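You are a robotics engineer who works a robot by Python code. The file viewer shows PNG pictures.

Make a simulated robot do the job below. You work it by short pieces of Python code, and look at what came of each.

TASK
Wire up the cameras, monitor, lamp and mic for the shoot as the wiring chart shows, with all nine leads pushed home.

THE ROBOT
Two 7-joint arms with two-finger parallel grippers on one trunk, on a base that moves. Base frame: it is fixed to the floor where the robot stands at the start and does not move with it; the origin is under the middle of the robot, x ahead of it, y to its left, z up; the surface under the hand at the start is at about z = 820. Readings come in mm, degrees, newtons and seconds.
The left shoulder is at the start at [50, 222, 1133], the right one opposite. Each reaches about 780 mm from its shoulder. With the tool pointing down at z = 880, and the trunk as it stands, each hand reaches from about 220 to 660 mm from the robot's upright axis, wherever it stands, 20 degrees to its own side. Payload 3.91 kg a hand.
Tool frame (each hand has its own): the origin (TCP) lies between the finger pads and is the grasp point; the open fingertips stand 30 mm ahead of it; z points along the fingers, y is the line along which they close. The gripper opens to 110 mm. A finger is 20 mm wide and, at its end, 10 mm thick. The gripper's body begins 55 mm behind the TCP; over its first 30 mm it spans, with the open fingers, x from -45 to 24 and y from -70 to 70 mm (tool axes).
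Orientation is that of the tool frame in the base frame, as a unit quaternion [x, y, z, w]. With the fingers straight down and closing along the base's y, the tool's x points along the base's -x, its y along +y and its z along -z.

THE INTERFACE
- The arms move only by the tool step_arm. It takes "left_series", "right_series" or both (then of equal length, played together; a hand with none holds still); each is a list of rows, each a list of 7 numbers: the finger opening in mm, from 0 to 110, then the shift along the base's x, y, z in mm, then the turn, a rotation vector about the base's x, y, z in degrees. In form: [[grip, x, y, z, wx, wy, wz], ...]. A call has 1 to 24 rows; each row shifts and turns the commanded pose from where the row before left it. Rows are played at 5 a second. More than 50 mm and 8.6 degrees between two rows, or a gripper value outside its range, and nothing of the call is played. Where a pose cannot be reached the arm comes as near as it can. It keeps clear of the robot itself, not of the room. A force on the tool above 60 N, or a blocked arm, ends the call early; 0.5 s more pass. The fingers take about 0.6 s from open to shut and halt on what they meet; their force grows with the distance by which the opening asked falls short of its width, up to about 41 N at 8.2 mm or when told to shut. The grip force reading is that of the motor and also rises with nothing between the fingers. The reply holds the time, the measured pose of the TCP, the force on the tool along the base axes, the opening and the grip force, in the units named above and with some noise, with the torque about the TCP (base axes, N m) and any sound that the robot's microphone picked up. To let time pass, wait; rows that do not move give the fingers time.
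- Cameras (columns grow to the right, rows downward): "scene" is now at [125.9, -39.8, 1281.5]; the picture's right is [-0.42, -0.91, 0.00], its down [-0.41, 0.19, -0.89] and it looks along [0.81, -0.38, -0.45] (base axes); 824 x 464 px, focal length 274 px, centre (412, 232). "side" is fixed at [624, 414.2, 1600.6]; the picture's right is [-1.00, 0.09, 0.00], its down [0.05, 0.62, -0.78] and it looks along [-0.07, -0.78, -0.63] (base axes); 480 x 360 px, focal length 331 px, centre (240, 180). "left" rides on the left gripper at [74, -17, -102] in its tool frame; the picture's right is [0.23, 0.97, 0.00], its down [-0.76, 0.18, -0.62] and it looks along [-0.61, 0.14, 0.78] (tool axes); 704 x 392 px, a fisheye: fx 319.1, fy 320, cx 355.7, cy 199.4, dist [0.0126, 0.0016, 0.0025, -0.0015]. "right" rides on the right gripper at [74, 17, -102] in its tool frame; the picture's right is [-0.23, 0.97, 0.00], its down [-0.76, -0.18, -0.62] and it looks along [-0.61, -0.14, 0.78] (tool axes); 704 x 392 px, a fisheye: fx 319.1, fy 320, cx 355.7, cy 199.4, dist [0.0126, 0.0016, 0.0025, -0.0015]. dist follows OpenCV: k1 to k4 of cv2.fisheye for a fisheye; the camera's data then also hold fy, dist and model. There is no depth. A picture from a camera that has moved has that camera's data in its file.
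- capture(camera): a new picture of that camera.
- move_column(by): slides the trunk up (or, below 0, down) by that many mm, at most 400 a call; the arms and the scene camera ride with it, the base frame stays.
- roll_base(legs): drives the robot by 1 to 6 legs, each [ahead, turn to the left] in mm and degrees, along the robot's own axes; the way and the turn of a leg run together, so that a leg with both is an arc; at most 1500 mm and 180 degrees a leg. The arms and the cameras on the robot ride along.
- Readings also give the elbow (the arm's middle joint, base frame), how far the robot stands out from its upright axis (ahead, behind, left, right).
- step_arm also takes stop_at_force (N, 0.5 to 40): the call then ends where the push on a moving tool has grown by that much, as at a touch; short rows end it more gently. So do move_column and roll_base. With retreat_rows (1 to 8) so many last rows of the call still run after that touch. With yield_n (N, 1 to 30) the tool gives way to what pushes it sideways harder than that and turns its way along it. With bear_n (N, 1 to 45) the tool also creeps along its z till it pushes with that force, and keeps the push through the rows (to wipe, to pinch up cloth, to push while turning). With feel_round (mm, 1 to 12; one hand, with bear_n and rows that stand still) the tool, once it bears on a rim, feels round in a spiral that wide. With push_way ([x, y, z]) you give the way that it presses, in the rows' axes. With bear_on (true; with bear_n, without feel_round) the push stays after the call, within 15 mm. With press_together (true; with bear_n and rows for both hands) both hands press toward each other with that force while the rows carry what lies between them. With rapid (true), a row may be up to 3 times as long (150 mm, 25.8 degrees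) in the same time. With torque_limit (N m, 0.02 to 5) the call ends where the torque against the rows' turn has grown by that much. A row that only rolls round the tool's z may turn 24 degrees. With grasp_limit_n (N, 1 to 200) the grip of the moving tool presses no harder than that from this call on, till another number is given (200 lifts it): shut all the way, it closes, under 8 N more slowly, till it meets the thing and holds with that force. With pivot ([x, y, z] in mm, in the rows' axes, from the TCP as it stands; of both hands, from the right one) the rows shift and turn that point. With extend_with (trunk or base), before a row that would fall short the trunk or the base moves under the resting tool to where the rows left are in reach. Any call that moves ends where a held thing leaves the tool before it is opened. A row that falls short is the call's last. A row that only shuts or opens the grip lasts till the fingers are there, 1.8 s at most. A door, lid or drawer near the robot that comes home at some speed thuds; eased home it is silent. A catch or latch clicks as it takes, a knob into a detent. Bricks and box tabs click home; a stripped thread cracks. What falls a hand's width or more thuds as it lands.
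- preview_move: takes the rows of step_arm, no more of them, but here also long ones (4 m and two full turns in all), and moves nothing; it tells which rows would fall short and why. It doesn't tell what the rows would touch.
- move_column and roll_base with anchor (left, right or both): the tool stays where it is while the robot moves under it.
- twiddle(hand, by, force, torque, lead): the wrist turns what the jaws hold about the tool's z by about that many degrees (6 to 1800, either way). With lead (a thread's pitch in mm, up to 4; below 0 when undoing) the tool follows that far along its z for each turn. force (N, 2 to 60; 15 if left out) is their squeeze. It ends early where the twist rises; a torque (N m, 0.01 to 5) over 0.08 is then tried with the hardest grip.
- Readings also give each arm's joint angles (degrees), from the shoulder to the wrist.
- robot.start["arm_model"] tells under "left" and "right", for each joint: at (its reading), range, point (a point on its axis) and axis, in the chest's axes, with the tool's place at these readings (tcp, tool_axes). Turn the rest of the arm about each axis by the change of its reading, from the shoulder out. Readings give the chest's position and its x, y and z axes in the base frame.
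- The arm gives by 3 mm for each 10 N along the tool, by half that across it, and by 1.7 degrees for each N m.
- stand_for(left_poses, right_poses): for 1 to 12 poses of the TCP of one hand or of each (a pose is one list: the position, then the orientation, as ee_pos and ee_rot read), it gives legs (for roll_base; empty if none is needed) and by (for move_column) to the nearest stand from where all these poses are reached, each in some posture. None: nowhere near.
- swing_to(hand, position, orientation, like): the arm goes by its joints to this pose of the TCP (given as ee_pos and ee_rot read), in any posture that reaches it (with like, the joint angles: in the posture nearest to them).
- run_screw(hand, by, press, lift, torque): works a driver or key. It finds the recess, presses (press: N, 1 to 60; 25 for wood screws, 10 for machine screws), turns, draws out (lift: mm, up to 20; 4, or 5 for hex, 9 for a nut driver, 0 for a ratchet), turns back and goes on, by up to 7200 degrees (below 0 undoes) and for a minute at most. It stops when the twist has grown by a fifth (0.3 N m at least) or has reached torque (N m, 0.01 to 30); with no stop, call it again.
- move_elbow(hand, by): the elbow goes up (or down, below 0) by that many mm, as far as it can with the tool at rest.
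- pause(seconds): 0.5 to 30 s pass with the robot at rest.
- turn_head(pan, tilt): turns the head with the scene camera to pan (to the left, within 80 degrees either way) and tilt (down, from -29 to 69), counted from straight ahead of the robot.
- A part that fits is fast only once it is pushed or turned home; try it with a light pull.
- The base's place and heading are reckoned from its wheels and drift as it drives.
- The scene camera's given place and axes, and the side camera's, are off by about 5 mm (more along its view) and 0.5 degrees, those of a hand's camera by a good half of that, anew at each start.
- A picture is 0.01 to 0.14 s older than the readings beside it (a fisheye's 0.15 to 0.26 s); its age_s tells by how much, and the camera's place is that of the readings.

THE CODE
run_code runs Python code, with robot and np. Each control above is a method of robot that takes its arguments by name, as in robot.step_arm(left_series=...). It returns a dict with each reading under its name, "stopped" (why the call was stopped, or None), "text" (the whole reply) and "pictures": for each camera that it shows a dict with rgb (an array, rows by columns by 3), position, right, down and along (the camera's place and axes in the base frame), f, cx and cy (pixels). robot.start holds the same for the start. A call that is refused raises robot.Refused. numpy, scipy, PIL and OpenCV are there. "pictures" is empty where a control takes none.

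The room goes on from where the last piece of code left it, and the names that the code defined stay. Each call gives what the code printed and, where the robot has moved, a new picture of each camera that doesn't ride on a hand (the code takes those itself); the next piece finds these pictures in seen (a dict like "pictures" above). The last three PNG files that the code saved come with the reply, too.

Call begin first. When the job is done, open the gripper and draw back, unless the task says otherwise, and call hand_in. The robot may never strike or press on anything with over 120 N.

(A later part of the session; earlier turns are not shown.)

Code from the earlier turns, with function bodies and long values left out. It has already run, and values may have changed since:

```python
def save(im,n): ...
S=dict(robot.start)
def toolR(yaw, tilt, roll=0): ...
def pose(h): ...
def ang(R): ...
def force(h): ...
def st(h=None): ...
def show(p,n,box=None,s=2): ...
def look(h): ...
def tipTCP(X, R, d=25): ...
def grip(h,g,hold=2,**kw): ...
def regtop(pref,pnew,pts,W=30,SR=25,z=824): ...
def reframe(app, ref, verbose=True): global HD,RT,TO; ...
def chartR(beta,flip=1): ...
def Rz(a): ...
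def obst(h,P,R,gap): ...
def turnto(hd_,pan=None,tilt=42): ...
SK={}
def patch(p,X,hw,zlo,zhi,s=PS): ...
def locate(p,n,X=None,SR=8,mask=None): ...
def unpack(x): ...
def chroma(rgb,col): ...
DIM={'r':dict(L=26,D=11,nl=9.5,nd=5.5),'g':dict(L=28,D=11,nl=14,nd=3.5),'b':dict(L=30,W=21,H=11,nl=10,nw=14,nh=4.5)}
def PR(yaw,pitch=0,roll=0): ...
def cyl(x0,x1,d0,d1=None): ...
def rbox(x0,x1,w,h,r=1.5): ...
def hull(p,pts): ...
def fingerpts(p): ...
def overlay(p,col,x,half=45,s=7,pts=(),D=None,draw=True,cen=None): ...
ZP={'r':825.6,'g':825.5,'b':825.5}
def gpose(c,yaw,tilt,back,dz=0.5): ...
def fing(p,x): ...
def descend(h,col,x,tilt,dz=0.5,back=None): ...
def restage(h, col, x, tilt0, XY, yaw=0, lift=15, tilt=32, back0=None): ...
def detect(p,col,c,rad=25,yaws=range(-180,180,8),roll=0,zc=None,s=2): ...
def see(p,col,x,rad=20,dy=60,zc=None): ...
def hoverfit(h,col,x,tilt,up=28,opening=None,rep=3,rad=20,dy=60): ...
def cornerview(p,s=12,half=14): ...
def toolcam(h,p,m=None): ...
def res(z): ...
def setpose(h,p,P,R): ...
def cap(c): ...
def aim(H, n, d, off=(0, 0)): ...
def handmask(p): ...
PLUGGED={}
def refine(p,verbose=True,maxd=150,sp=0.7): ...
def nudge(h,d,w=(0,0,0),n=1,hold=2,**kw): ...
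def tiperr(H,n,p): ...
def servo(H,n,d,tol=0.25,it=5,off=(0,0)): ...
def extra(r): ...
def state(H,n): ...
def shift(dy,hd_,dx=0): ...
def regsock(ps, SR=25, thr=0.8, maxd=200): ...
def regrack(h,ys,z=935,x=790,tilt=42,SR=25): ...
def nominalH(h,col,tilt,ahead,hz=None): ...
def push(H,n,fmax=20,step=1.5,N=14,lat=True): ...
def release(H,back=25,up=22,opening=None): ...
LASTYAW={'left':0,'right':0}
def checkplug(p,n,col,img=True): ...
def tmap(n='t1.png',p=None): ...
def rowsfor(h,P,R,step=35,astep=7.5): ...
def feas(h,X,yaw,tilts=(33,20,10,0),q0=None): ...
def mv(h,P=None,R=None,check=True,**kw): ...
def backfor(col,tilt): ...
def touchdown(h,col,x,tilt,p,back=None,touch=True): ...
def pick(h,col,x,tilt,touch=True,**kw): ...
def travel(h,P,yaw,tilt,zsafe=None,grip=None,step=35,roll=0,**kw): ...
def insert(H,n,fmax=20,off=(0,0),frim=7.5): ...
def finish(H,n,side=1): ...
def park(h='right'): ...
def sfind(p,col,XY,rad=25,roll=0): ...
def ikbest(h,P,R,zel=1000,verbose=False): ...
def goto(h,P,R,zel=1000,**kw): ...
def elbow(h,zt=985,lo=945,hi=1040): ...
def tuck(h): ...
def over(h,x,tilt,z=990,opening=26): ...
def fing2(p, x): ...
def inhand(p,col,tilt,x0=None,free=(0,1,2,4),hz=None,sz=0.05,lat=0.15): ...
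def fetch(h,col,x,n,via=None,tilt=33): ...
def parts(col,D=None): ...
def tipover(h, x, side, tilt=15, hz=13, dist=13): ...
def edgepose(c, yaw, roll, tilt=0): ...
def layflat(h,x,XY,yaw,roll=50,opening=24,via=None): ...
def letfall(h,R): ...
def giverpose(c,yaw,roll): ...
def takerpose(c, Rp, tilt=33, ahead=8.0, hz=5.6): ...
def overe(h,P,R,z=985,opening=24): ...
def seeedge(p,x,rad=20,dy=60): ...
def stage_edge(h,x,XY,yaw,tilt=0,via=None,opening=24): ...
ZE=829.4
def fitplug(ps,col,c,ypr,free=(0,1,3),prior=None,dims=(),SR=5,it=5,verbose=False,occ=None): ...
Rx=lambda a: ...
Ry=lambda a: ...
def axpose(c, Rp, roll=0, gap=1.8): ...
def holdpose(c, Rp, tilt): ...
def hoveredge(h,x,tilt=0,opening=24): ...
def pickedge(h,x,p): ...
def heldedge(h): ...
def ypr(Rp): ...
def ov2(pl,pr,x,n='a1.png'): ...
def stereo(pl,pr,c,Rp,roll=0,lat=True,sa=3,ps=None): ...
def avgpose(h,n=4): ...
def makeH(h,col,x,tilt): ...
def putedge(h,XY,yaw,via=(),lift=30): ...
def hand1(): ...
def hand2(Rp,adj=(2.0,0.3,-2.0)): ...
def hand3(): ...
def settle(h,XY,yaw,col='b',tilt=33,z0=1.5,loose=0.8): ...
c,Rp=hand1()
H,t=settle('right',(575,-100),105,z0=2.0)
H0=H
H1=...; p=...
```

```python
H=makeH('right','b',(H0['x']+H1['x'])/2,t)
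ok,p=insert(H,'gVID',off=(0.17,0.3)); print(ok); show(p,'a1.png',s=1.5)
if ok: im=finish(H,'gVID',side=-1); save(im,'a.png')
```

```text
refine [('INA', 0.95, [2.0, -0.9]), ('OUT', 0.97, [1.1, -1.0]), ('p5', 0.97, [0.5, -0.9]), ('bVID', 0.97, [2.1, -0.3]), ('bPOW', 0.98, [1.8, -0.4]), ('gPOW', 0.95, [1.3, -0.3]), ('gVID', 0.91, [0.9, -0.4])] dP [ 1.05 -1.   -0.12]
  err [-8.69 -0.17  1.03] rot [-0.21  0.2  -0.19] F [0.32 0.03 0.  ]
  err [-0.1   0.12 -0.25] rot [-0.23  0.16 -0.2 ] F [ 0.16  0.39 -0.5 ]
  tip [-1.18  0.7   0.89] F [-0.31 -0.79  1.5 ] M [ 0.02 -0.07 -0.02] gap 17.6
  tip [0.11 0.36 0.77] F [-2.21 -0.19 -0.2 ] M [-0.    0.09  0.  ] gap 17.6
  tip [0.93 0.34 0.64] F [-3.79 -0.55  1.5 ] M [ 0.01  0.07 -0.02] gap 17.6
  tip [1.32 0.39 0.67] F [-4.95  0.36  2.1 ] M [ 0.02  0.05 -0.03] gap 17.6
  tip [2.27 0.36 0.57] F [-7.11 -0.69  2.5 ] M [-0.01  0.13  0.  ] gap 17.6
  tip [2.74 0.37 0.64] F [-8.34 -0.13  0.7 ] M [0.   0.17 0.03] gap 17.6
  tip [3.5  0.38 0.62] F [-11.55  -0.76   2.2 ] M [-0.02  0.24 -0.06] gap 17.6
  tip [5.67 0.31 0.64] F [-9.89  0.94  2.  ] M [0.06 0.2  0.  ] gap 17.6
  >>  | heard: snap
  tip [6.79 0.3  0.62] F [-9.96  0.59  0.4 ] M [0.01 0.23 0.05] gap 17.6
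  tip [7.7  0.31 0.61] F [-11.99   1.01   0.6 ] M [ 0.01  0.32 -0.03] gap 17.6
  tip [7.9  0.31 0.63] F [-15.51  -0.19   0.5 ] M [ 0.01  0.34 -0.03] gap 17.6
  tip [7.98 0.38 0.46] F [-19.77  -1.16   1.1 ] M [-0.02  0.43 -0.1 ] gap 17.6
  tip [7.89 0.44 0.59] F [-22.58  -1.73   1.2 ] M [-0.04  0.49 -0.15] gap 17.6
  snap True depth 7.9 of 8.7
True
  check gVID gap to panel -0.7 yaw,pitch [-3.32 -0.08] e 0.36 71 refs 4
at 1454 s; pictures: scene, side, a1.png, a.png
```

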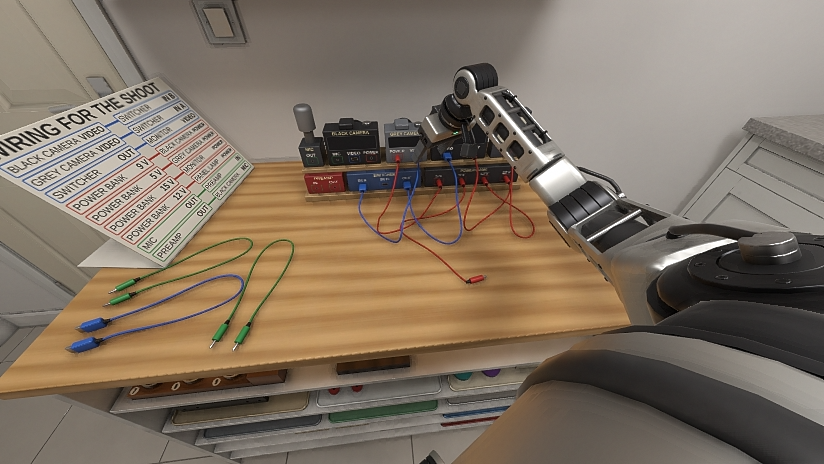

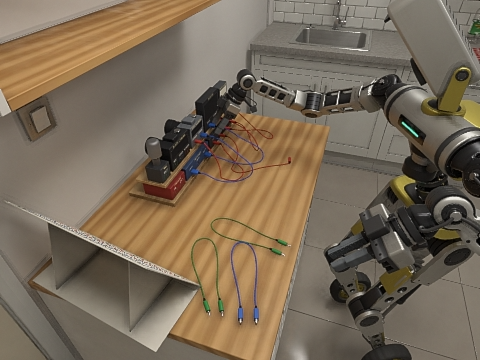

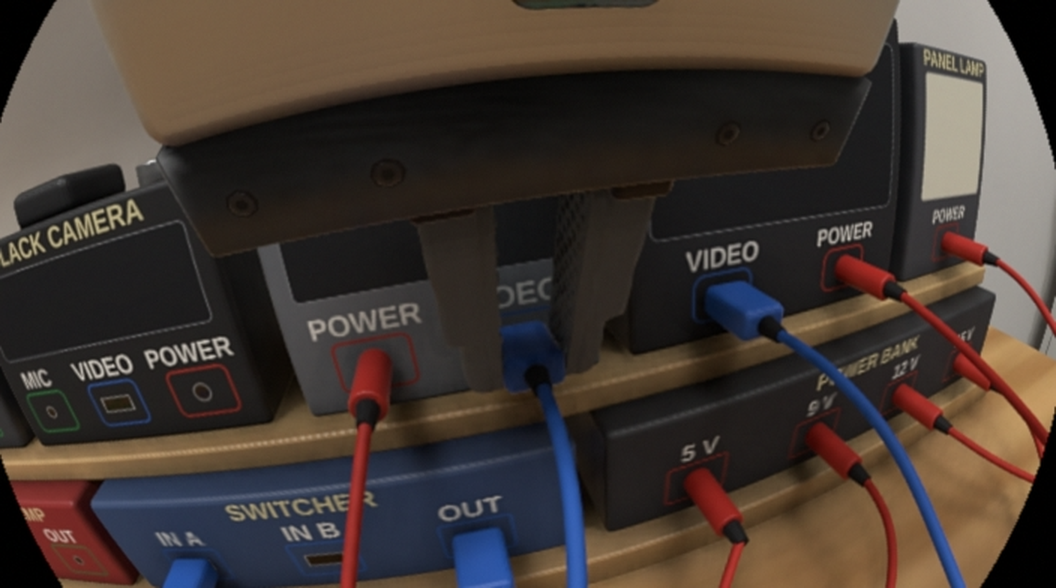

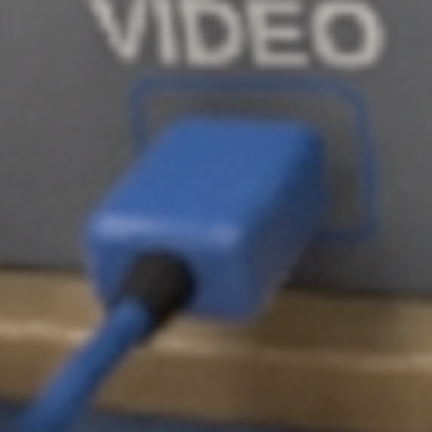

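```python
mv('right',[780,-420,1010],toolR(20,33),fix=False)
goto('right',[680,-620,1040],toolR(10,33)); p=tmap()
x=sfind(p,'b',(508,225),rad=15,roll=90); x[2]=ZE; x[3]=-75 
for yaw,XY in ((-75,x[:2]),(20,(520,60)),(120,(570,-170))): print(ikbest('left',*holdpose([*XY,ZE],Rz(yaw),0)))
overe('left',*edgepose(x[:3],x[3],0,0),z=960)
x,e,n,p=hoveredge('left',x); show(p,'a2.png',s=1.5); st('left')
```

```text
found [508.  221.  830.5 108.    0.   90. ] 47
(array([ 62.75,  25.91, -50.72,  52.73,  54.8 , -94.33, -86.8 ]), np.float64(0.01580780844141431))
(array([ 58.27,  20.78, -58.5 ,  76.69,  56.52, -99.47,  36.04]), np.float64(0.00783428452683897))
(array([ 64.78,  -9.95, -73.47,  61.27,  58.16, -94.93, 157.45]), np.float64(0.03694587528689257))
  q [  67.   22.  -33.   58.   43. -113.  -90.] elb [ 250.  139. 1055.]
  see [508.98 224.02 829.4  -71.89   0.    90.  ] score 48 e 0.17 91
   roll-free [508.97 224.01 829.4  -71.85   0.    89.54] 0.13
left P [507.55 220.59 885.3 ] ytr [-74.74  -0.33   0.14] F [-0.25  0.33 -0.4 ] gap 24.2 gf 0.2 q [59, 22, -34, 56, 41, -104, -90] elb [ 237.  133. 1017.]
at 1464 s; pictures: scene, side, t1.png, a1.png, a2.png
```

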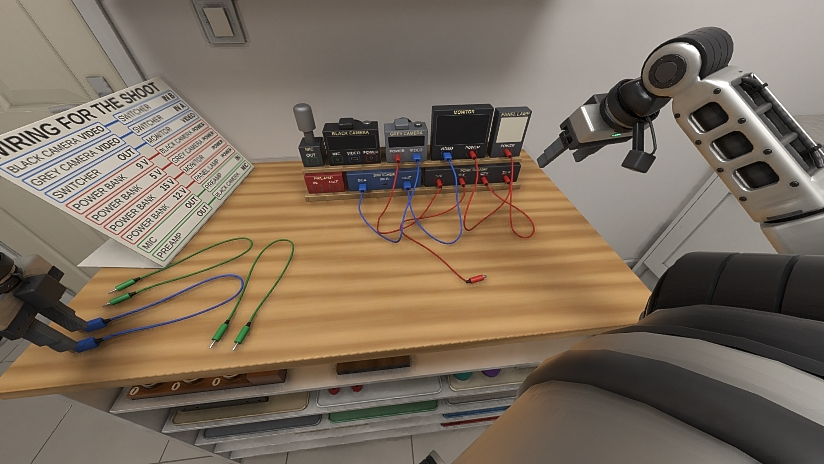

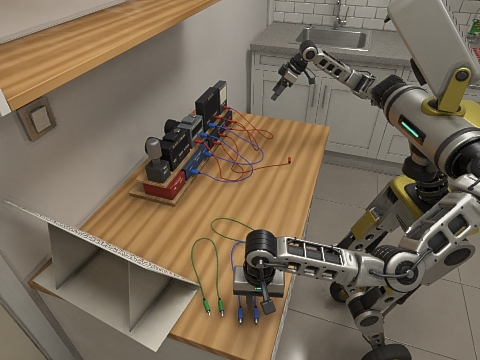

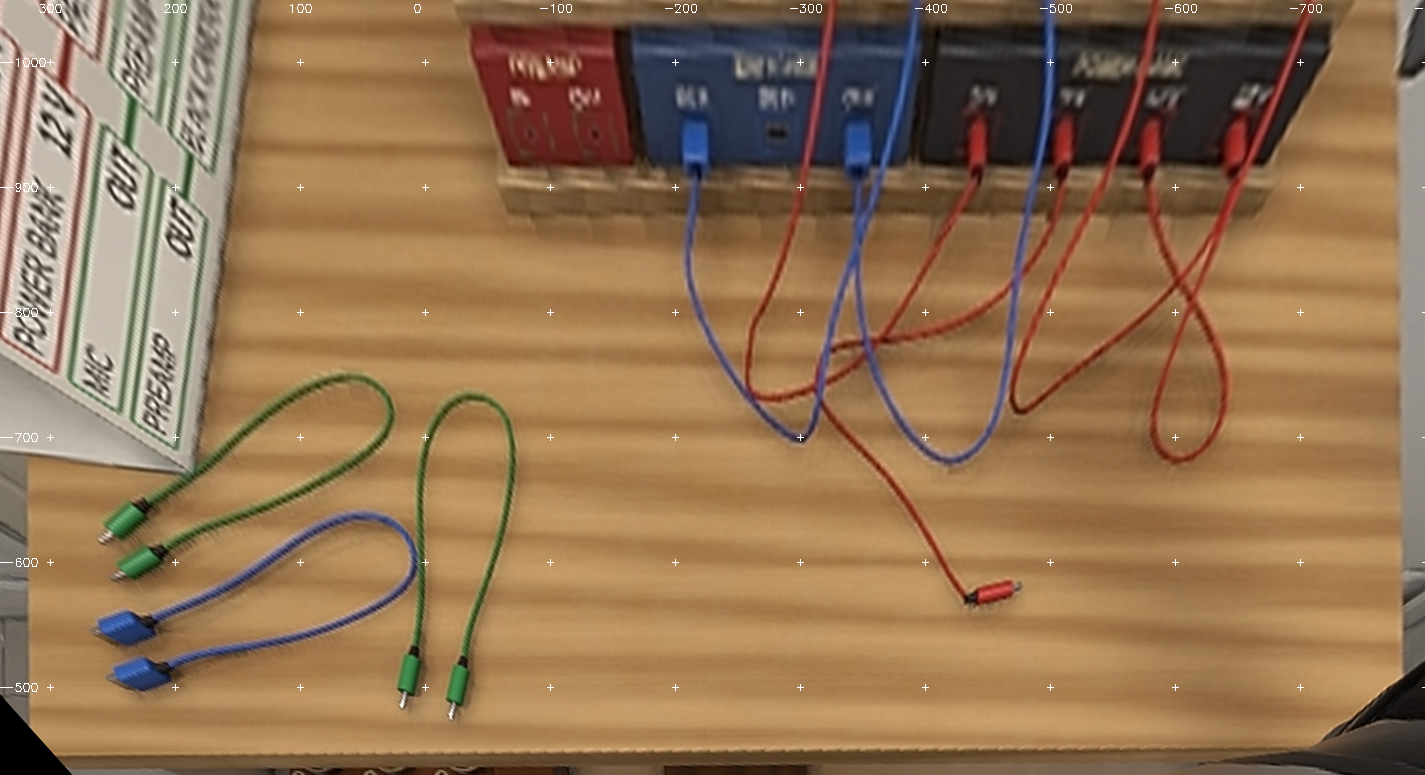

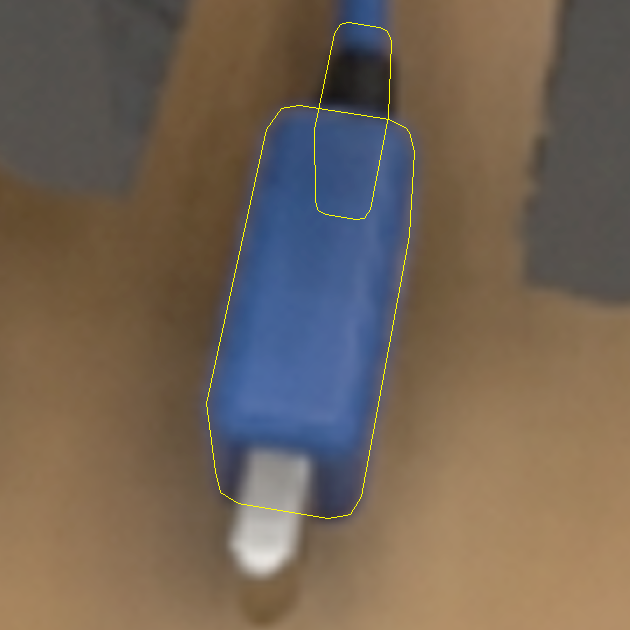

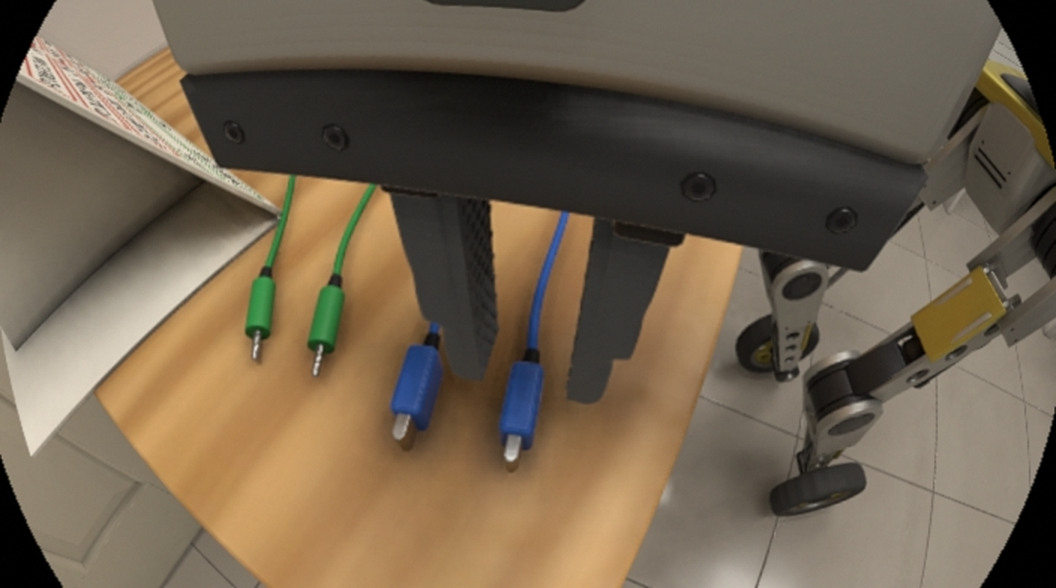

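```python
pickedge('left',x,p); LASTYAW['left']=-72
travel('left',[540,170,980],-30,0,step=20); travel('left',[570,40,990],50,0,step=20); travel('left',[570,-90,950],100,0,step=20)
p=putedge('left',(570,-175),118,via=[]); show(p,'a2.png',s=1.5); st('left')
mv('left',[540,-100,990],toolR(100,0),fix=False); tuck('left'); p=tmap()
```

```text
gap 10.9 F [ 0.21  0.53 -0.3 ]
left P [ 571.68 -175.06  887.3 ] ytr [117.91  -0.08  -0.08] F [-0.29  0.42 -0.3 ] gap 25.8 gf 0.0 q [67, -10, -72, 64, 60, -98, 157] elb [ 340.  -10. 1044.]
at 1487 s; pictures: scene, side, a1.png, a2.png, t1.png
```

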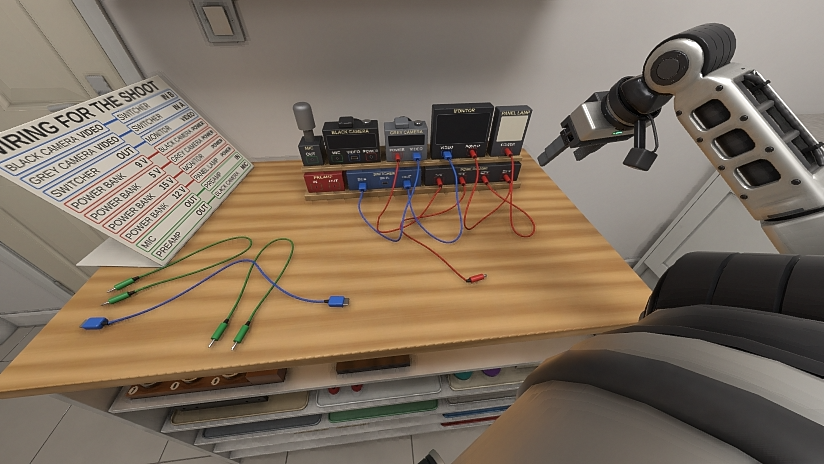

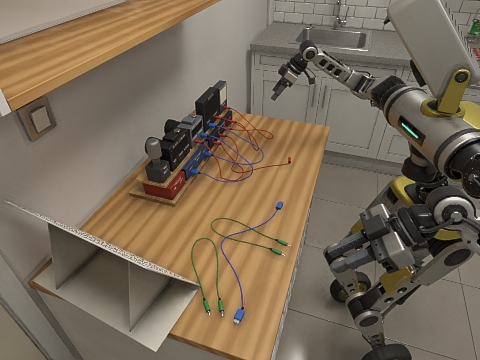

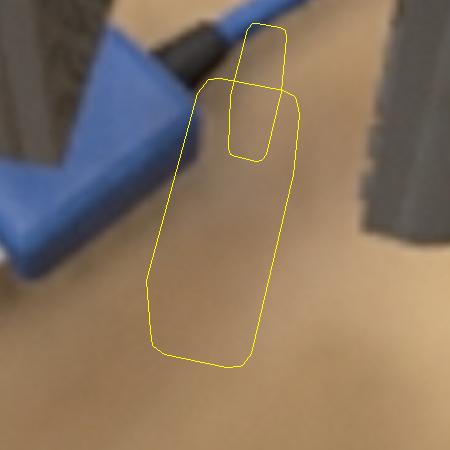

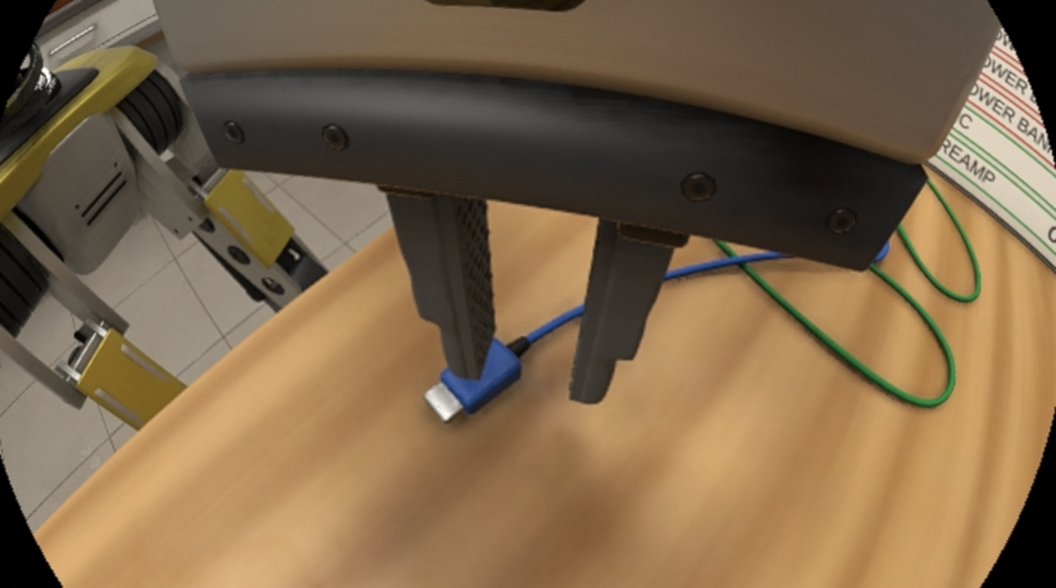

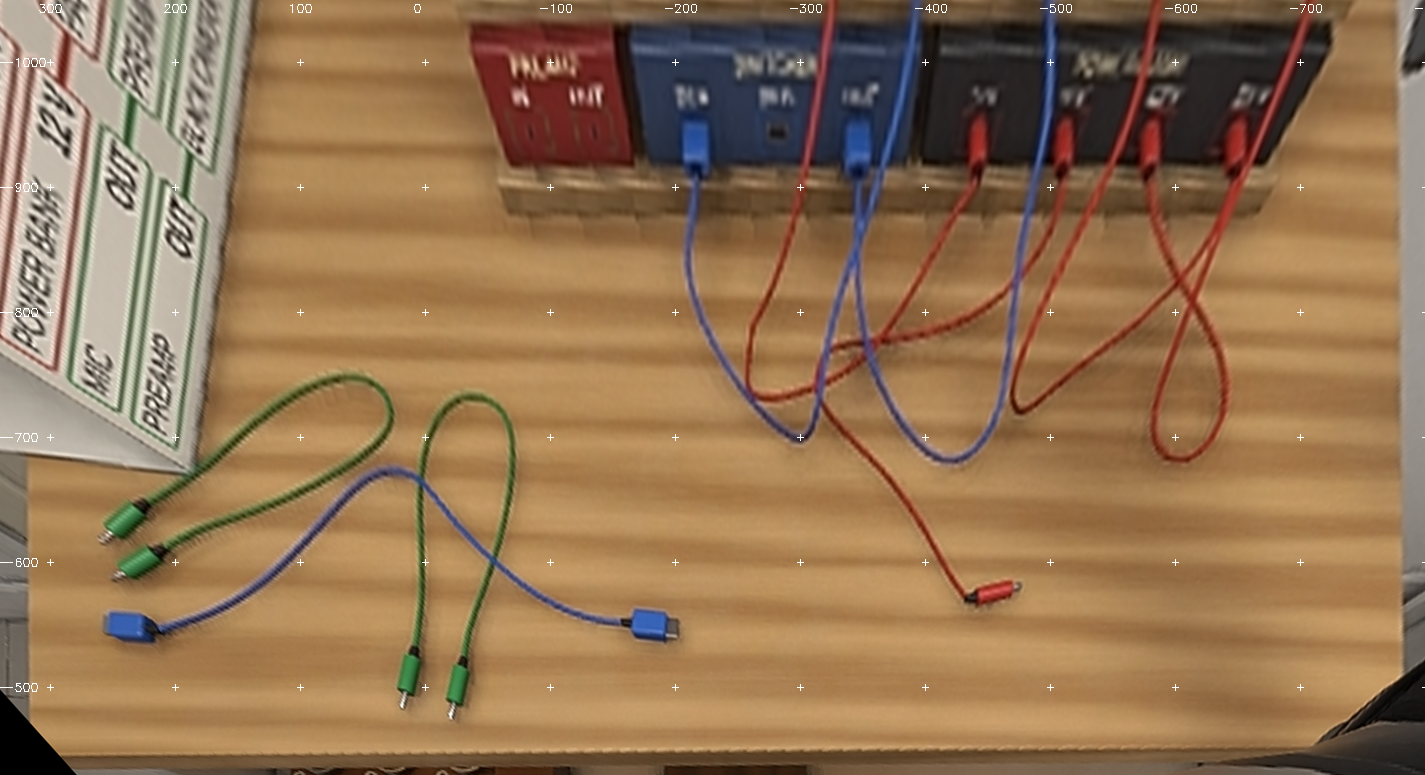

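```python
x=sfind(p,'b',(549,-182),rad=15); 
for yaw in (-100,-95,-85,-75):
  for tl in (33,28):
    P,R=gpose(x,yaw,tl,8); print(yaw,tl,[(np.round(q).astype(int).tolist(),round(e,1)) for q,e in (ikbest('right',P,R),ikbest('right',P+[0,0,100],R),ikbest('left',P,R))])
```

```text
found [ 550.   -180.    825.65  -92.      0.      0.  ] 42
-100 33 [([80, 7, -101, 66, 90, -107, -170], np.float64(3.6)), ([96, 8, -107, 71, 107, -109, -170], np.float64(0.0)), ([62, 2, -70, 62, 88, -83, -76], np.float64(0.0))]
-100 28 [([81, 11, -101, 71, 90, -103, -169], np.float64(0.0)), ([95, 12, -102, 77, 103, -107, -167], np.float64(0.0)), ([62, 1, -69, 64, 83, -85, -73], np.float64(0.0))]
-95 33 [([81, 7, -104, 70, 90, -105, -170], np.float64(10.1)), ([92, 9, -101, 75, 100, -113, -170], np.float64(5.0)), ([60, 4, -69, 66, 86, -81, -70], np.float64(0.0))]
-95 28 [([82, 11, -103, 74, 90, -101, -170], np.float64(5.5)), ([90, 13, -95, 78, 95, -113, -170], np.float64(0.1)), ([62, 3, -71, 67, 83, -82, -66], np.float64(0.0))]
-85 33 [([74, 5, -93, 65, 76, -113, 170], np.float64(20.0)), ([117, -6, -139, 77, 131, -87, 170], np.float64(0.0)), ([59, 8, -70, 73, 84, -76, -58], np.float64(0.0))]
-85 28 [([87, 10, -110, 82, 90, -96, -170], np.float64(19.5)), ([120, -3, -140, 82, 132, -80, 170], np.float64(0.0)), ([60, 6, -71, 74, 80, -78, -54], np.float64(0.0))]
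-75 33 [([74, 8, -94, 74, 72, -113, 170], np.float64(6.3)), ([115, -2, -133, 82, 120, -88, 168], np.float64(0.0)), ([59, 12, -73, 80, 81, -69, -44], np.float64(0.0))]
-75 28 [([70, 12, -87, 79, 68, -113, 170], np.float64(5.1)), ([90, 12, -95, 83, 89, -113, 170], np.float64(14.5)), ([59, 9, -72, 80, 76, -74, -41], np.float64(0.0))]
at 1487 s; pictures: none, as the robot has not moved
```

```python
h='right'; x[3]=88
over(h,x,0,z=960,opening=33)
x,t0,i1=pick(h,'b',x,0,touch=False); LASTYAW[h]=88
P,R=gpose((560,-240),110,0,11); travel(h,P+[0,0,12],110,0,step=12)
P,R=gpose((600,-290),140,0,11); travel(h,P+[0,0,12],140,0,step=12)
mv(h,P+[0,0,0.5],R,step=5,hold=1,fix=False); grip(h,19.6,hold=2); grip(h,33,hold=1); nudge(h,[0,0,30],n=3,hold=1)
p=look(h); show(p,'a2.png',s=1.5); y,e,n=see(p,'b',np.r_[600,-290,ZP['b'],140,0,0],rad=25)
```

```text
q [  65.   26.  -59.  103.   72. -113.    8.] elb [ 560. -447. 1047.]
  see [ 549.29 -176.42  825.65   82.43    0.      0.  ] score 45 e 0.29 100
  down z 3.0999999999999543 F [-0.7   1.11  0.6 ] dxy [-0.24 -0.39]
  gap 17.7 F [ 1.02 -0.1   0.7 ]
  see [ 589.08 -285.99  825.65  104.38    0.      0.  ] score 41 e 0.33 78
at 1509 s; pictures: scene, side, a2.png
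```

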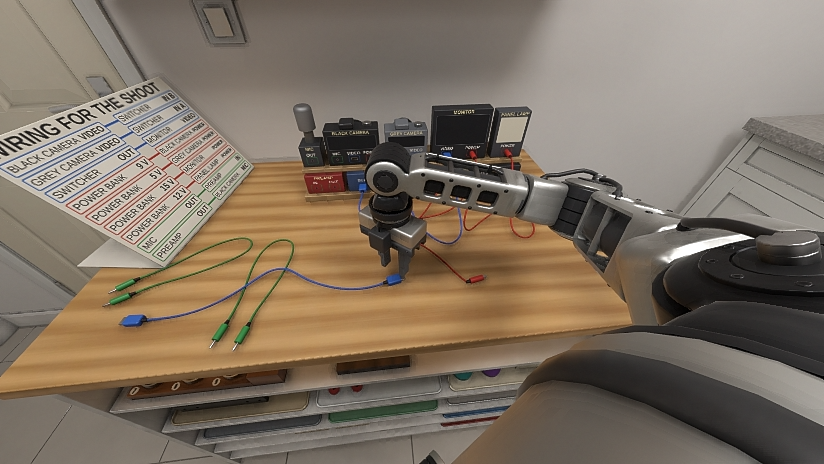

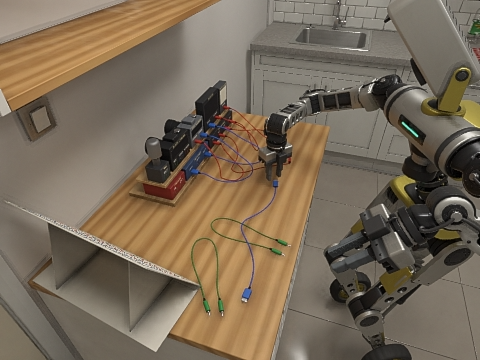

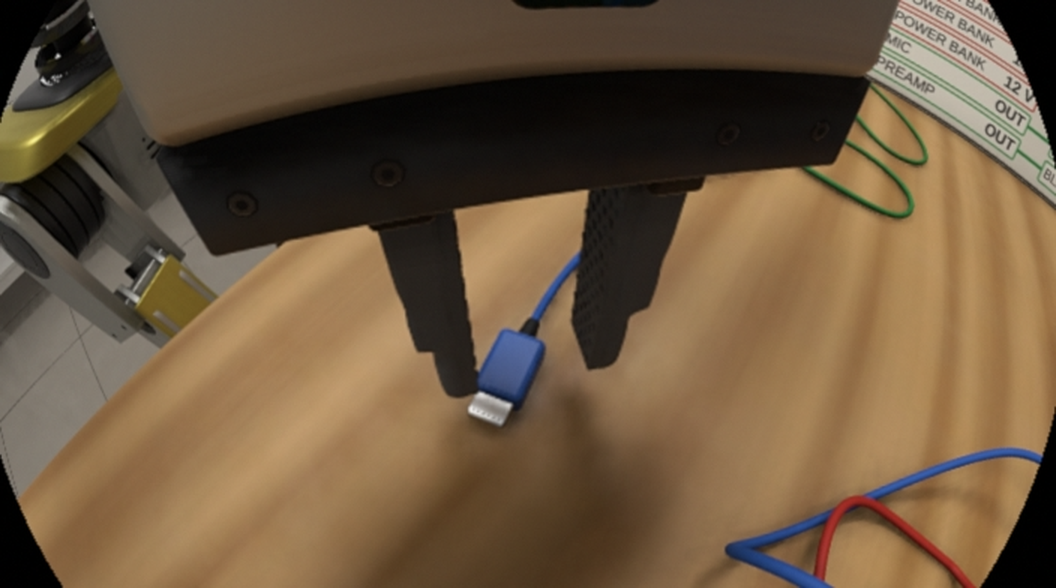

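```python
x=y.copy(); x[3]-=180
for yaw in (-76,-68):
  for tl in (33,):
    P,R=gpose(x,yaw,tl,8); print(yaw,tl,[(np.round(q).astype(int).tolist(),round(e,1)) for q,e in (ikbest('right',P,R),ikbest('right',P+[0,0,30],R),ikbest('right',P+[0,0,90],R))])
for XY in ((660,-240),(680,-200),(650,-300)):
  for yaw in (-70,-55,-40):
    P,R=gpose(XY,yaw,33,8); print(XY,yaw,[(np.round(q).astype(int).tolist(),round(e,1)) for q,e in (ikbest('right',P,R),ikbest('right',P+[0,0,90],R))])
```

```text
-76 33 [([72, 29, -92, 94, 68, -113, 170], np.float64(0.7)), ([78, 30, -94, 96, 74, -113, 170], np.float64(4.6)), ([91, 30, -100, 98, 85, -113, 170], np.float64(7.7))]
-68 33 [([79, 29, -102, 97, 71, -107, 168], np.float64(0.0)), ([85, 29, -104, 100, 76, -107, 169], np.float64(0.0)), ([98, 29, -109, 103, 87, -106, 169], np.float64(0.0))]
(660, -240) -70 [([80, 19, -101, 72, 71, -103, 153], np.float64(0.0)), ([96, 20, -109, 78, 85, -105, 154], np.float64(0.0))]
(660, -240) -55 [([77, 23, -98, 81, 61, -103, 144], np.float64(0.0)), ([94, 24, -104, 87, 75, -105, 145], np.float64(0.0))]
(660, -240) -40 [([73, 28, -93, 91, 51, -102, 133], np.float64(0.0)), ([90, 29, -99, 96, 66, -105, 135], np.float64(0.0))]
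(680, -200) -70 [([78, 9, -98, 54, 67, -103, 145], np.float64(0.0)), ([94, 11, -108, 62, 84, -104, 147], np.float64(0.0))]
(680, -200) -55 [([76, 15, -94, 67, 58, -102, 137], np.float64(0.0)), ([92, 16, -102, 73, 74, -105, 139], np.float64(0.0))]
(680, -200) -40 [([71, 20, -88, 78, 47, -102, 127], np.float64(0.0)), ([88, 22, -96, 84, 64, -104, 129], np.float64(0.0))]
(650, -300) -70 [([80, 31, -102, 87, 69, -103, 157], np.float64(0.0)), ([97, 32, -109, 93, 83, -105, 158], np.float64(0.0))]
(650, -300) -55 [([77, 35, -99, 95, 60, -103, 147], np.float64(0.0)), ([95, 36, -105, 101, 74, -105, 148], np.float64(0.0))]
(650, -300) -40 [([72, 39, -93, 103, 49, -103, 135], np.float64(0.0)), ([91, 41, -100, 109, 65, -105, 136], np.float64(0.0))]
at 1509 s; pictures: none, as the robot has not moved
```

```python
h='right'; xx=x.copy(); xx[3]=-66
over(h,xx,33,z=955,opening=34)
P,R=gpose(xx,-66,33,backfor('b',33)); mv(h,P+[0,0,28],R,fix=False); p=look(h); y,e,n=see(p,'b',x,rad=15); i1=overlay(p,'b',y,s=5); assert e<0.45
y[3]=-67; touchdown(h,'b',y,33,p); t=ang(pose(h)[1])[1]
grip(h,22,hold=1); grip(h,0); print('gap',S[h+'_finger_gap'],force(h)); assert abs(S[h+'_finger_gap']-17.7)<1
nudge(h,[0,0,25],n=4,hold=2); p=look(h); H0=inhand(p,'b',t); LASTYAW[h]=-67
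travel(h,[660,-270,900],-35,33,step=15); travel(h,[740,-262,935],-5,33,step=15); travel(h,[800,-270,935],0,33,step=15)
p=look(h); H1=inhand(p,'b',t); save(np.hstack([i1[:448],H0['img'],H1['img']]),'a2.png'); show(p,'a1.png',s=1.5); st(h)
```

```text
q [  91.   32.  -98.  104.   81. -115.  166.] elb [ 576. -464. 1153.]
  see [ 590.58 -287.83  825.65  -75.67    0.      0.  ] score 49 e 0.2 94
  down z 0.5934926114869541 F [ 0.58 -0.08  2.5 ] dxy [-2.01  1.53]
gap 17.8 [-0.5   3.16  1.6 ]
  inhand [10.66  0.2   6.35  0.    4.93  0.  ] e 0.24 33
  inhand [11.42 -0.01  6.    0.    2.23  0.  ] e 0.15 20
right P [ 799.84 -269.36  937.5 ] ytr [ 0.06 33.17  0.35] F [-0.07  0.41 -0.8 ] gap 17.7 gf 40.0 q [52, 32, -38, 84, 25, -92, 52] elb [ 537. -494. 1004.]
at 1539 s; pictures: scene, side, a2.png, a1.png
```

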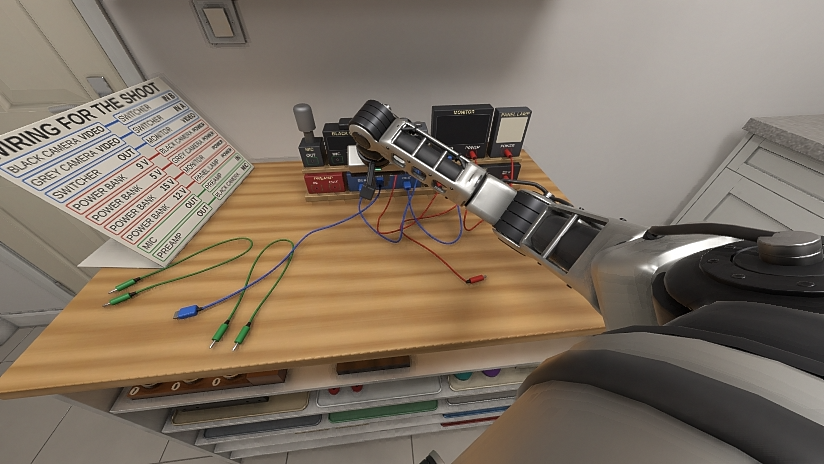

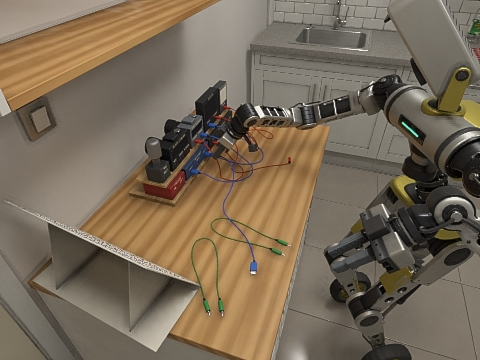

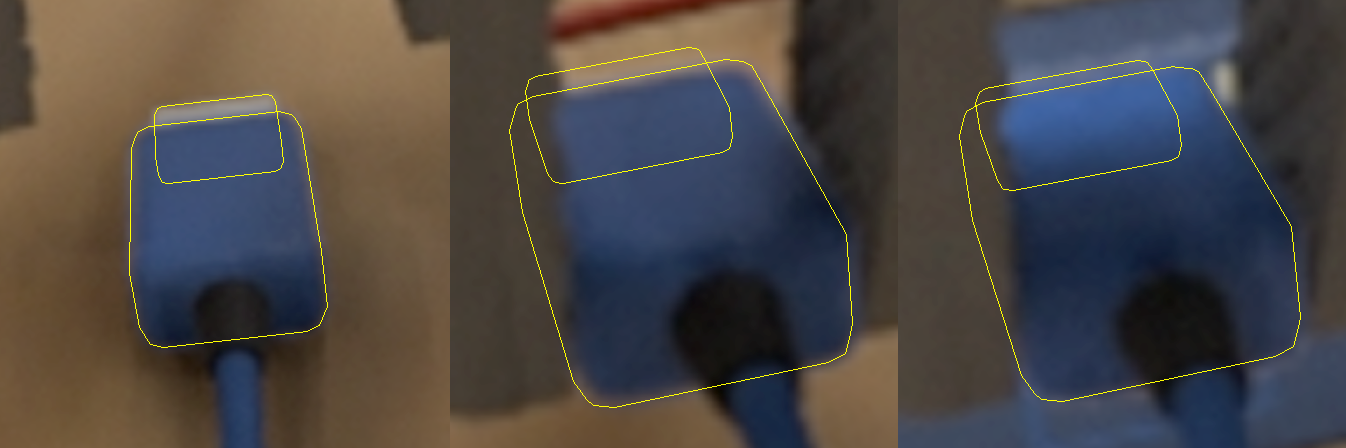

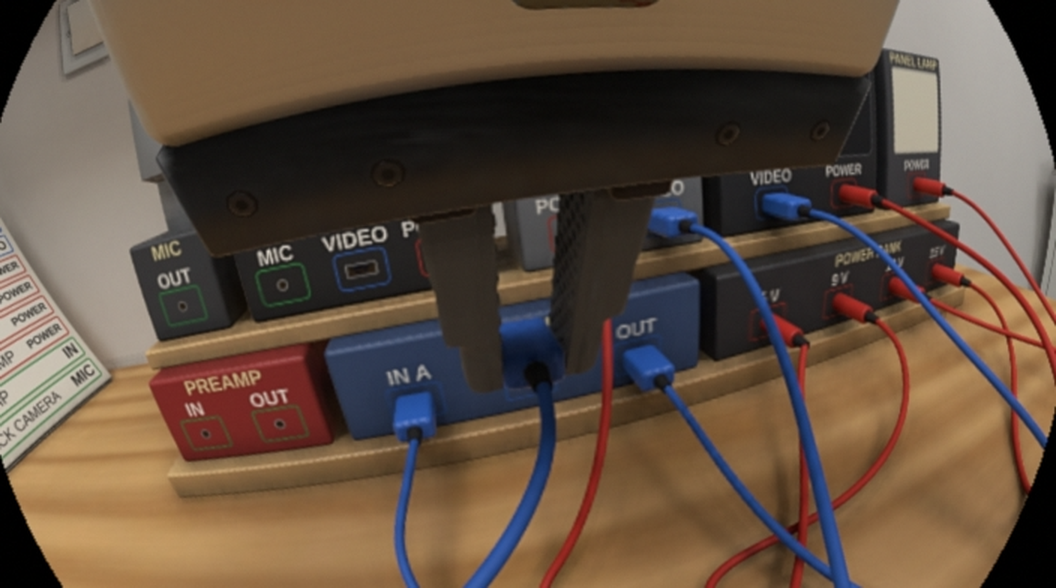

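```python
H=makeH('right','b',[11.3,0.1,825.9,0,1.9,0],t); n='INB'
P,R=aim(H,n,14); mv(h,[P[0]-6,-263,925],R,step=12,fix=False); mv(h,[P[0],-263,P[2]+3],R,step=10,fix=False); mv(h,P,R,step=6,fix=False,hold=2); st(h)
p=look(h); show(p,'a1.png',s=1.5)
```

```text
right P [ 840.75 -283.01  881.9 ] ytr [ 0.49 31.77 -0.19] F [-0.65 -0.5   0.2 ] gap 17.7 gf 40.5 q [52, 30, -38, 69, 25, -80, 46] elb [ 536. -479.  996.]
at 1543 s; pictures: scene, side, a1.png
```

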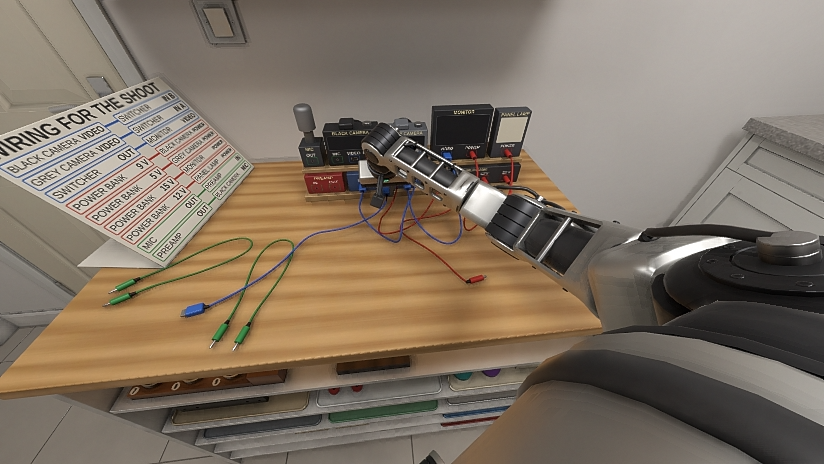

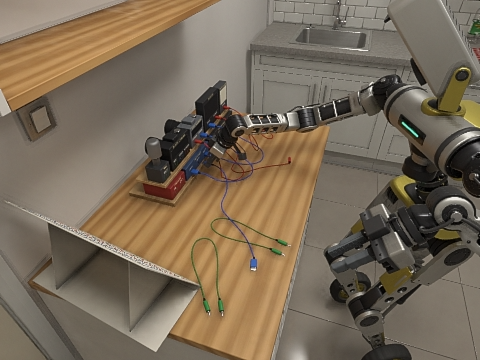

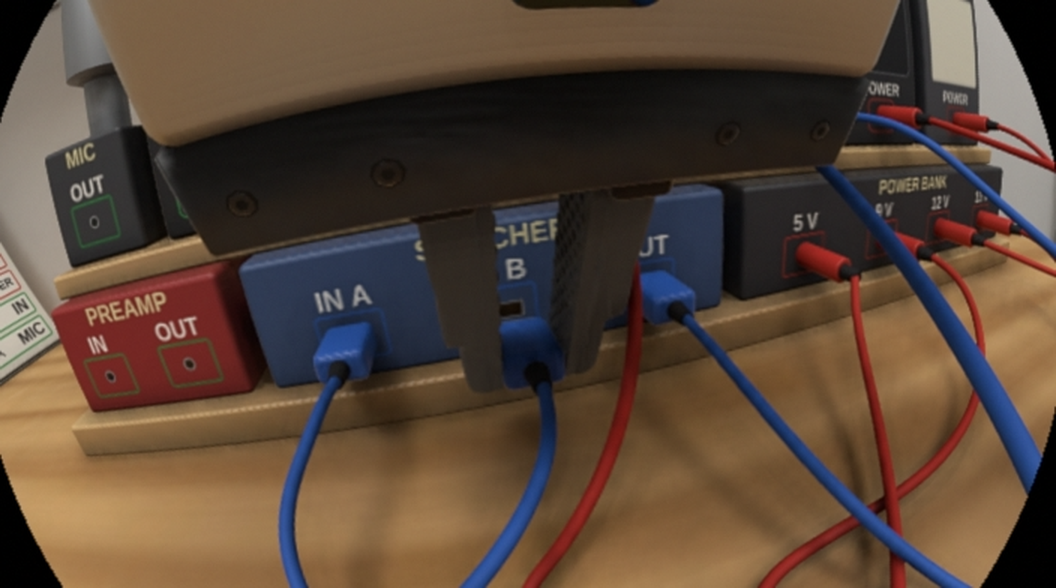

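```python
def finish(H,n,side=1):
    h=H['h']; w=DIM[H['col']].get('D') or DIM[H['col']]['W']; release(H,opening=w+7); PLUGGED[n]=1
    X=SK[n]; P,R=pose(h); mv(h,[X[0]-85,P[1],max(X[2]+70,965)],R,step=15,fix=False)
    mv(h,[X[0]-85,X[1]+side*25,max(X[2]+70,965)],toolR(-side*20,33),grip=70,fix=False); p=look(h); return checkplug(p,n,H['col'])
ok,p=insert(H,'INB',off=(0.2,0.3)); print(ok); show(p,'a1.png',s=1.5)
if ok: im=finish(H,'INB',side=1); save(im,'a.png')
```

```text
refine [('preOUT', 0.99, [0.7, 0.1]), ('INA', 0.97, [0.6, -0.0]), ('INB', 0.86, [0.6, -0.2])] dP [ 0.16 -0.56 -0.07]
  err [-8.6  -1.13 -0.21] rot [0.09 0.07 0.02] F [-0.16 -0.39 -1.1 ]
  err [ 0.09 -0.08 -0.47] rot [0.07 0.09 0.01] F [-0.18 -0.08 -0.1 ]
  err [ 0.27 -0.31  0.57] rot [ 0.1   0.11 -0.03] F [ 0.58 -0.08  0.2 ]
  err [ 0.12 -0.25 -0.69] rot [0.07 0.09 0.01] F [ 0.64  1.04 -1.  ]
  tip [-1.9   1.01 -0.35] F [ 0.03 -0.32  0.  ] M [ 0.01 -0.02 -0.02] gap 17.7
  tip [-0.06  0.39  0.88] F [-0.54  0.75 -0.4 ] M [-0.03  0.02 -0.02] gap 17.7
  tip [2.15 0.35 0.2 ] F [-0.2   0.46  0.4 ] M [-0.01 -0.02  0.03] gap 17.7
  tip [ 2.7  -0.17 -0.72] F [-2.4   0.27 -3.1 ] M [0.   0.14 0.01] gap 17.7
  tip [ 3.37  0.02 -0.83] F [-3.47  0.46 -2.4 ] M [ 0.01  0.13 -0.02] gap 17.7
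  tip [ 4.48  0.07 -0.73] F [-4.28  0.32 -3.  ] M [-0.04  0.18  0.  ] gap 17.7
  tip [ 5.55  0.33 -0.83] F [-7.56 -0.66 -1.1 ] M [-0.01  0.25 -0.03] gap 17.7
  tip [ 6.22  0.24 -1.02] F [-9.27  0.01 -1.  ] M [-0.03  0.27 -0.05] gap 17.7
  tip [ 6.94  0.48 -0.98] F [-12.69  -1.91  -0.9 ] M [-0.04  0.34 -0.06] gap 17.7
  >>  | heard: snap
  tip [ 9.48  0.22 -0.99] F [-10.54  -0.32  -1.  ] M [-0.03  0.27  0.  ] gap 17.7
  tip [10.44  0.35 -0.91] F [-10.87  -0.57  -1.3 ] M [0.02 0.28 0.02] gap 17.7
  tip [11.35  0.46 -1.19] F [-12.64  -1.78  -0.4 ] M [-0.02  0.3   0.  ] gap 17.7
  tip [11.11  0.36 -1.13] F [-16.21  -1.58  -0.7 ] M [-0.01  0.35 -0.01] gap 17.7
  tip [11.29  0.4  -1.23] F [-20.87  -1.64   0.5 ] M [-0.01  0.42 -0.02] gap 17.7
  snap True depth 11.3 of 8.7
True
  check INB gap to panel 0.1 yaw,pitch [ 0.38 -0.34] e 0.15 66 refs 8
at 1570 s; pictures: scene, side, a1.png, a.png
```

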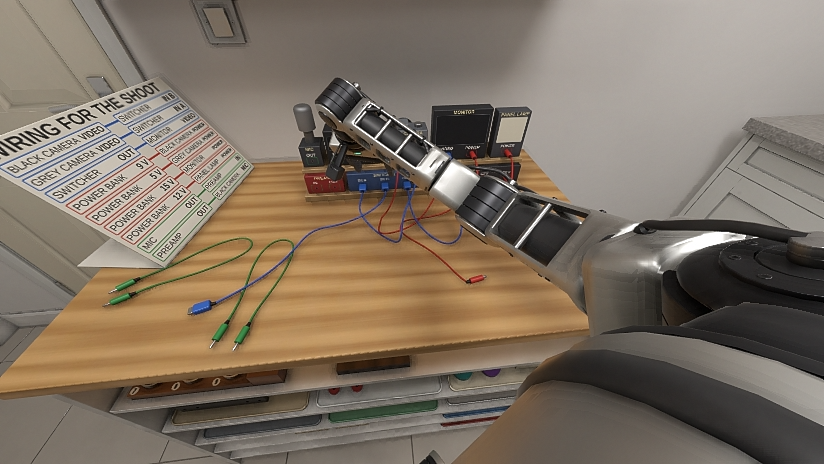

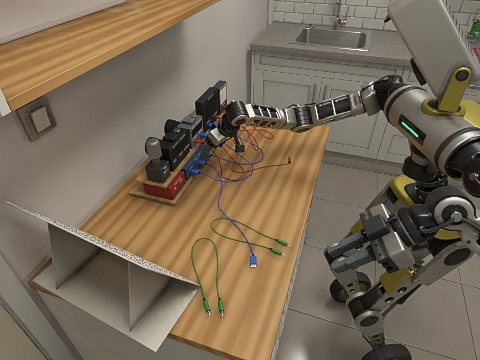

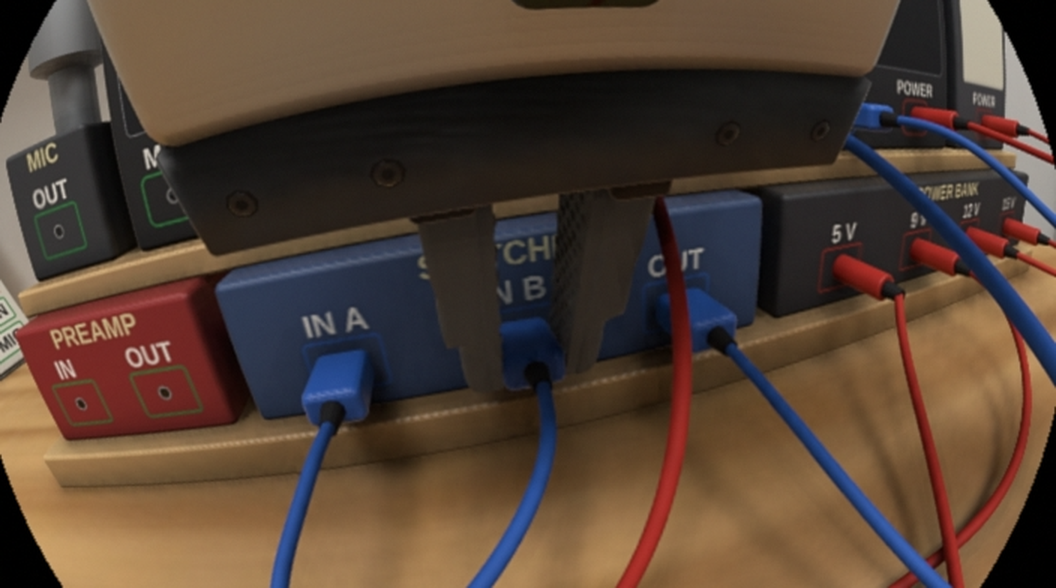

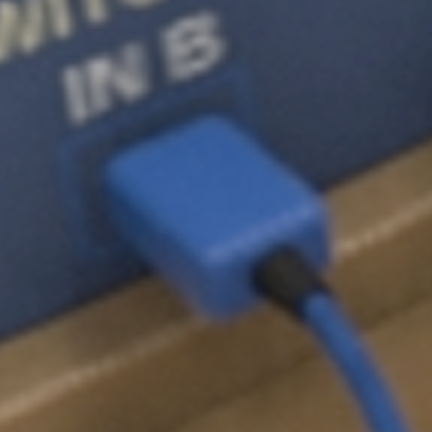

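```python
p=cap('scene'); x9=sfind(p,'r',(577,-455)); xb=sfind(p,'b',(565,75),rad=30)
for yaw in (-76,-66,-56):
    P,R=gpose(x9,yaw,33,8); print(yaw,[(np.round(q).astype(int).tolist(),round(e,1)) for q,e in (ikbest('right',P,R),ikbest('right',P+[0,0,30],R),ikbest('right',P+[0,0,90],R))])
yb=xb[3] if np.cos(np.radians(xb[3]-110))>0 else xb[3]+180
P,R=gpose(xb,yb,33,8); print(yb,[(np.round(q).astype(int).tolist(),round(e,1)) for q,e in (ikbest('right',P,R),ikbest('right',P+[0,0,30],R),ikbest('right',P+[0,0,90],R))])
for n in ('bPOW','bVID','bMIC','preOUT','preIN','mic'):
    P,R=aim(H,n,-11); print(n,ikbest('right',P,R))
```

```text
found [ 576.  -455.   825.6  -76.     0.     0. ] 48
  found [565.    67.   825.65 108.     0.     0.  ] 43
-76 [([68, 62, -93, 120, 61, -108, 166], np.float64(0.0)), ([79, 63, -101, 123, 67, -108, 167], np.float64(0.0)), ([104, 63, -116, 127, 80, -107, 168], np.float64(0.0))]
-66 [([71, 63, -99, 125, 57, -105, 160], np.float64(0.0)), ([82, 64, -105, 128, 62, -106, 161], np.float64(0.0)), ([104, 64, -117, 131, 75, -107, 161], np.float64(0.0))]
-56 [([71, 65, -101, 129, 51, -103, 153], np.float64(0.0)), ([82, 66, -107, 132, 57, -104, 154], np.float64(0.0)), ([104, 67, -117, 136, 69, -106, 153], np.float64(0.0))]
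108.0 [([63, 0, -66, 51, 74, -63, -39], np.float64(0.0)), ([65, 0, -63, 54, 73, -67, -36], np.float64(0.0)), ([65, -2, -51, 59, 65, -78, -34], np.float64(0.0))]
bPOW (array([ 64.2 ,  11.52, -12.67,  45.41,   2.08, -80.28,  28.28]), np.float64(0.017890881912692173))
bVID (array([ 71.87,   8.34, -23.61,  31.89,   7.83, -74.42,  34.45]), np.float64(0.023122726374762814))
bMIC (array([ 84.62,   1.76, -67.21,   7.96,  47.22, -60.74,  39.57]), np.float64(5.963628420075633))
preOUT (array([ 78.92,  -0.59, -79.79,   8.05,  55.68, -55.74,  45.89]), np.float64(3.078406258270897))
preIN (array([ 78.94,  -4.03, -85.31,   7.86,  58.49, -52.1 ,  50.13]), np.float64(23.49607616866632))
mic (array([ 84.09,  -2.91, -69.54,   7.85,  46.4 , -56.03,  45.04]), np.float64(31.61216486253353))
at 1570 s; pictures: none, as the robot has not moved
```

```python
h='right'; col='r'; n='bPOW'
over(h,x9,33,z=965,opening=25)
x,t,i1=pick(h,col,x9,33); p=look(h); H0=inhand(p,col,t); LASTYAW[h]=x[3]
travel(h,[620,-400,940],-40,33,step=15); travel(h,[700,-320,985],-10,33,step=15); st(h)
travel(h,[790,-262,975],0,33,step=12); travel(h,[SK[n][0]-90,SK[n][1],SK[n][2]+32],0,33,step=12); st(h)
p=look(h); H=inhand(p,col,t); save(np.hstack([i1[:448],H0['img'],H['img']]),'a2.png'); show(p,'a1.png',s=1.5)
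```

```text
q [  97.   65. -104.  127.   80. -114.  165.] elb [ 530. -628. 1162.]
  see [ 574.74 -451.66  825.6   -77.1     0.      0.  ] score 38 e 0.27 67
  down z -1.1065073885130914 F [ 0.36 -0.83  1.8 ] dxy [0.13 0.15]
  gap 10.2 F [ 0.61 -0.39  0.3 ]
  inhand [9.72 0.03 5.71 0.   0.84 0.  ] e 0.04 11
right P [ 700.88 -319.91  985.3 ] ytr [-9.92 33.03  0.32] F [ 0.38  0.38 -0.2 ] gap 10.2 gf 41.0 q [45, 40, -33, 113, 28, -115, 69] elb [ 525. -542.  998.]
right P [ 832.01 -251.05  954.7 ] ytr [-0.   33.21  0.13] F [0.2 0.3 1. ] gap 10.3 gf 41.3 q [59, 28, -39, 72, 25, -89, 49] elb [ 551. -462. 1023.]
  inhand [ 9.49 -0.02  5.81  0.    1.68  0.  ] e 0.11 13
at 1596 s; pictures: scene, side, a2.png, a1.png
```

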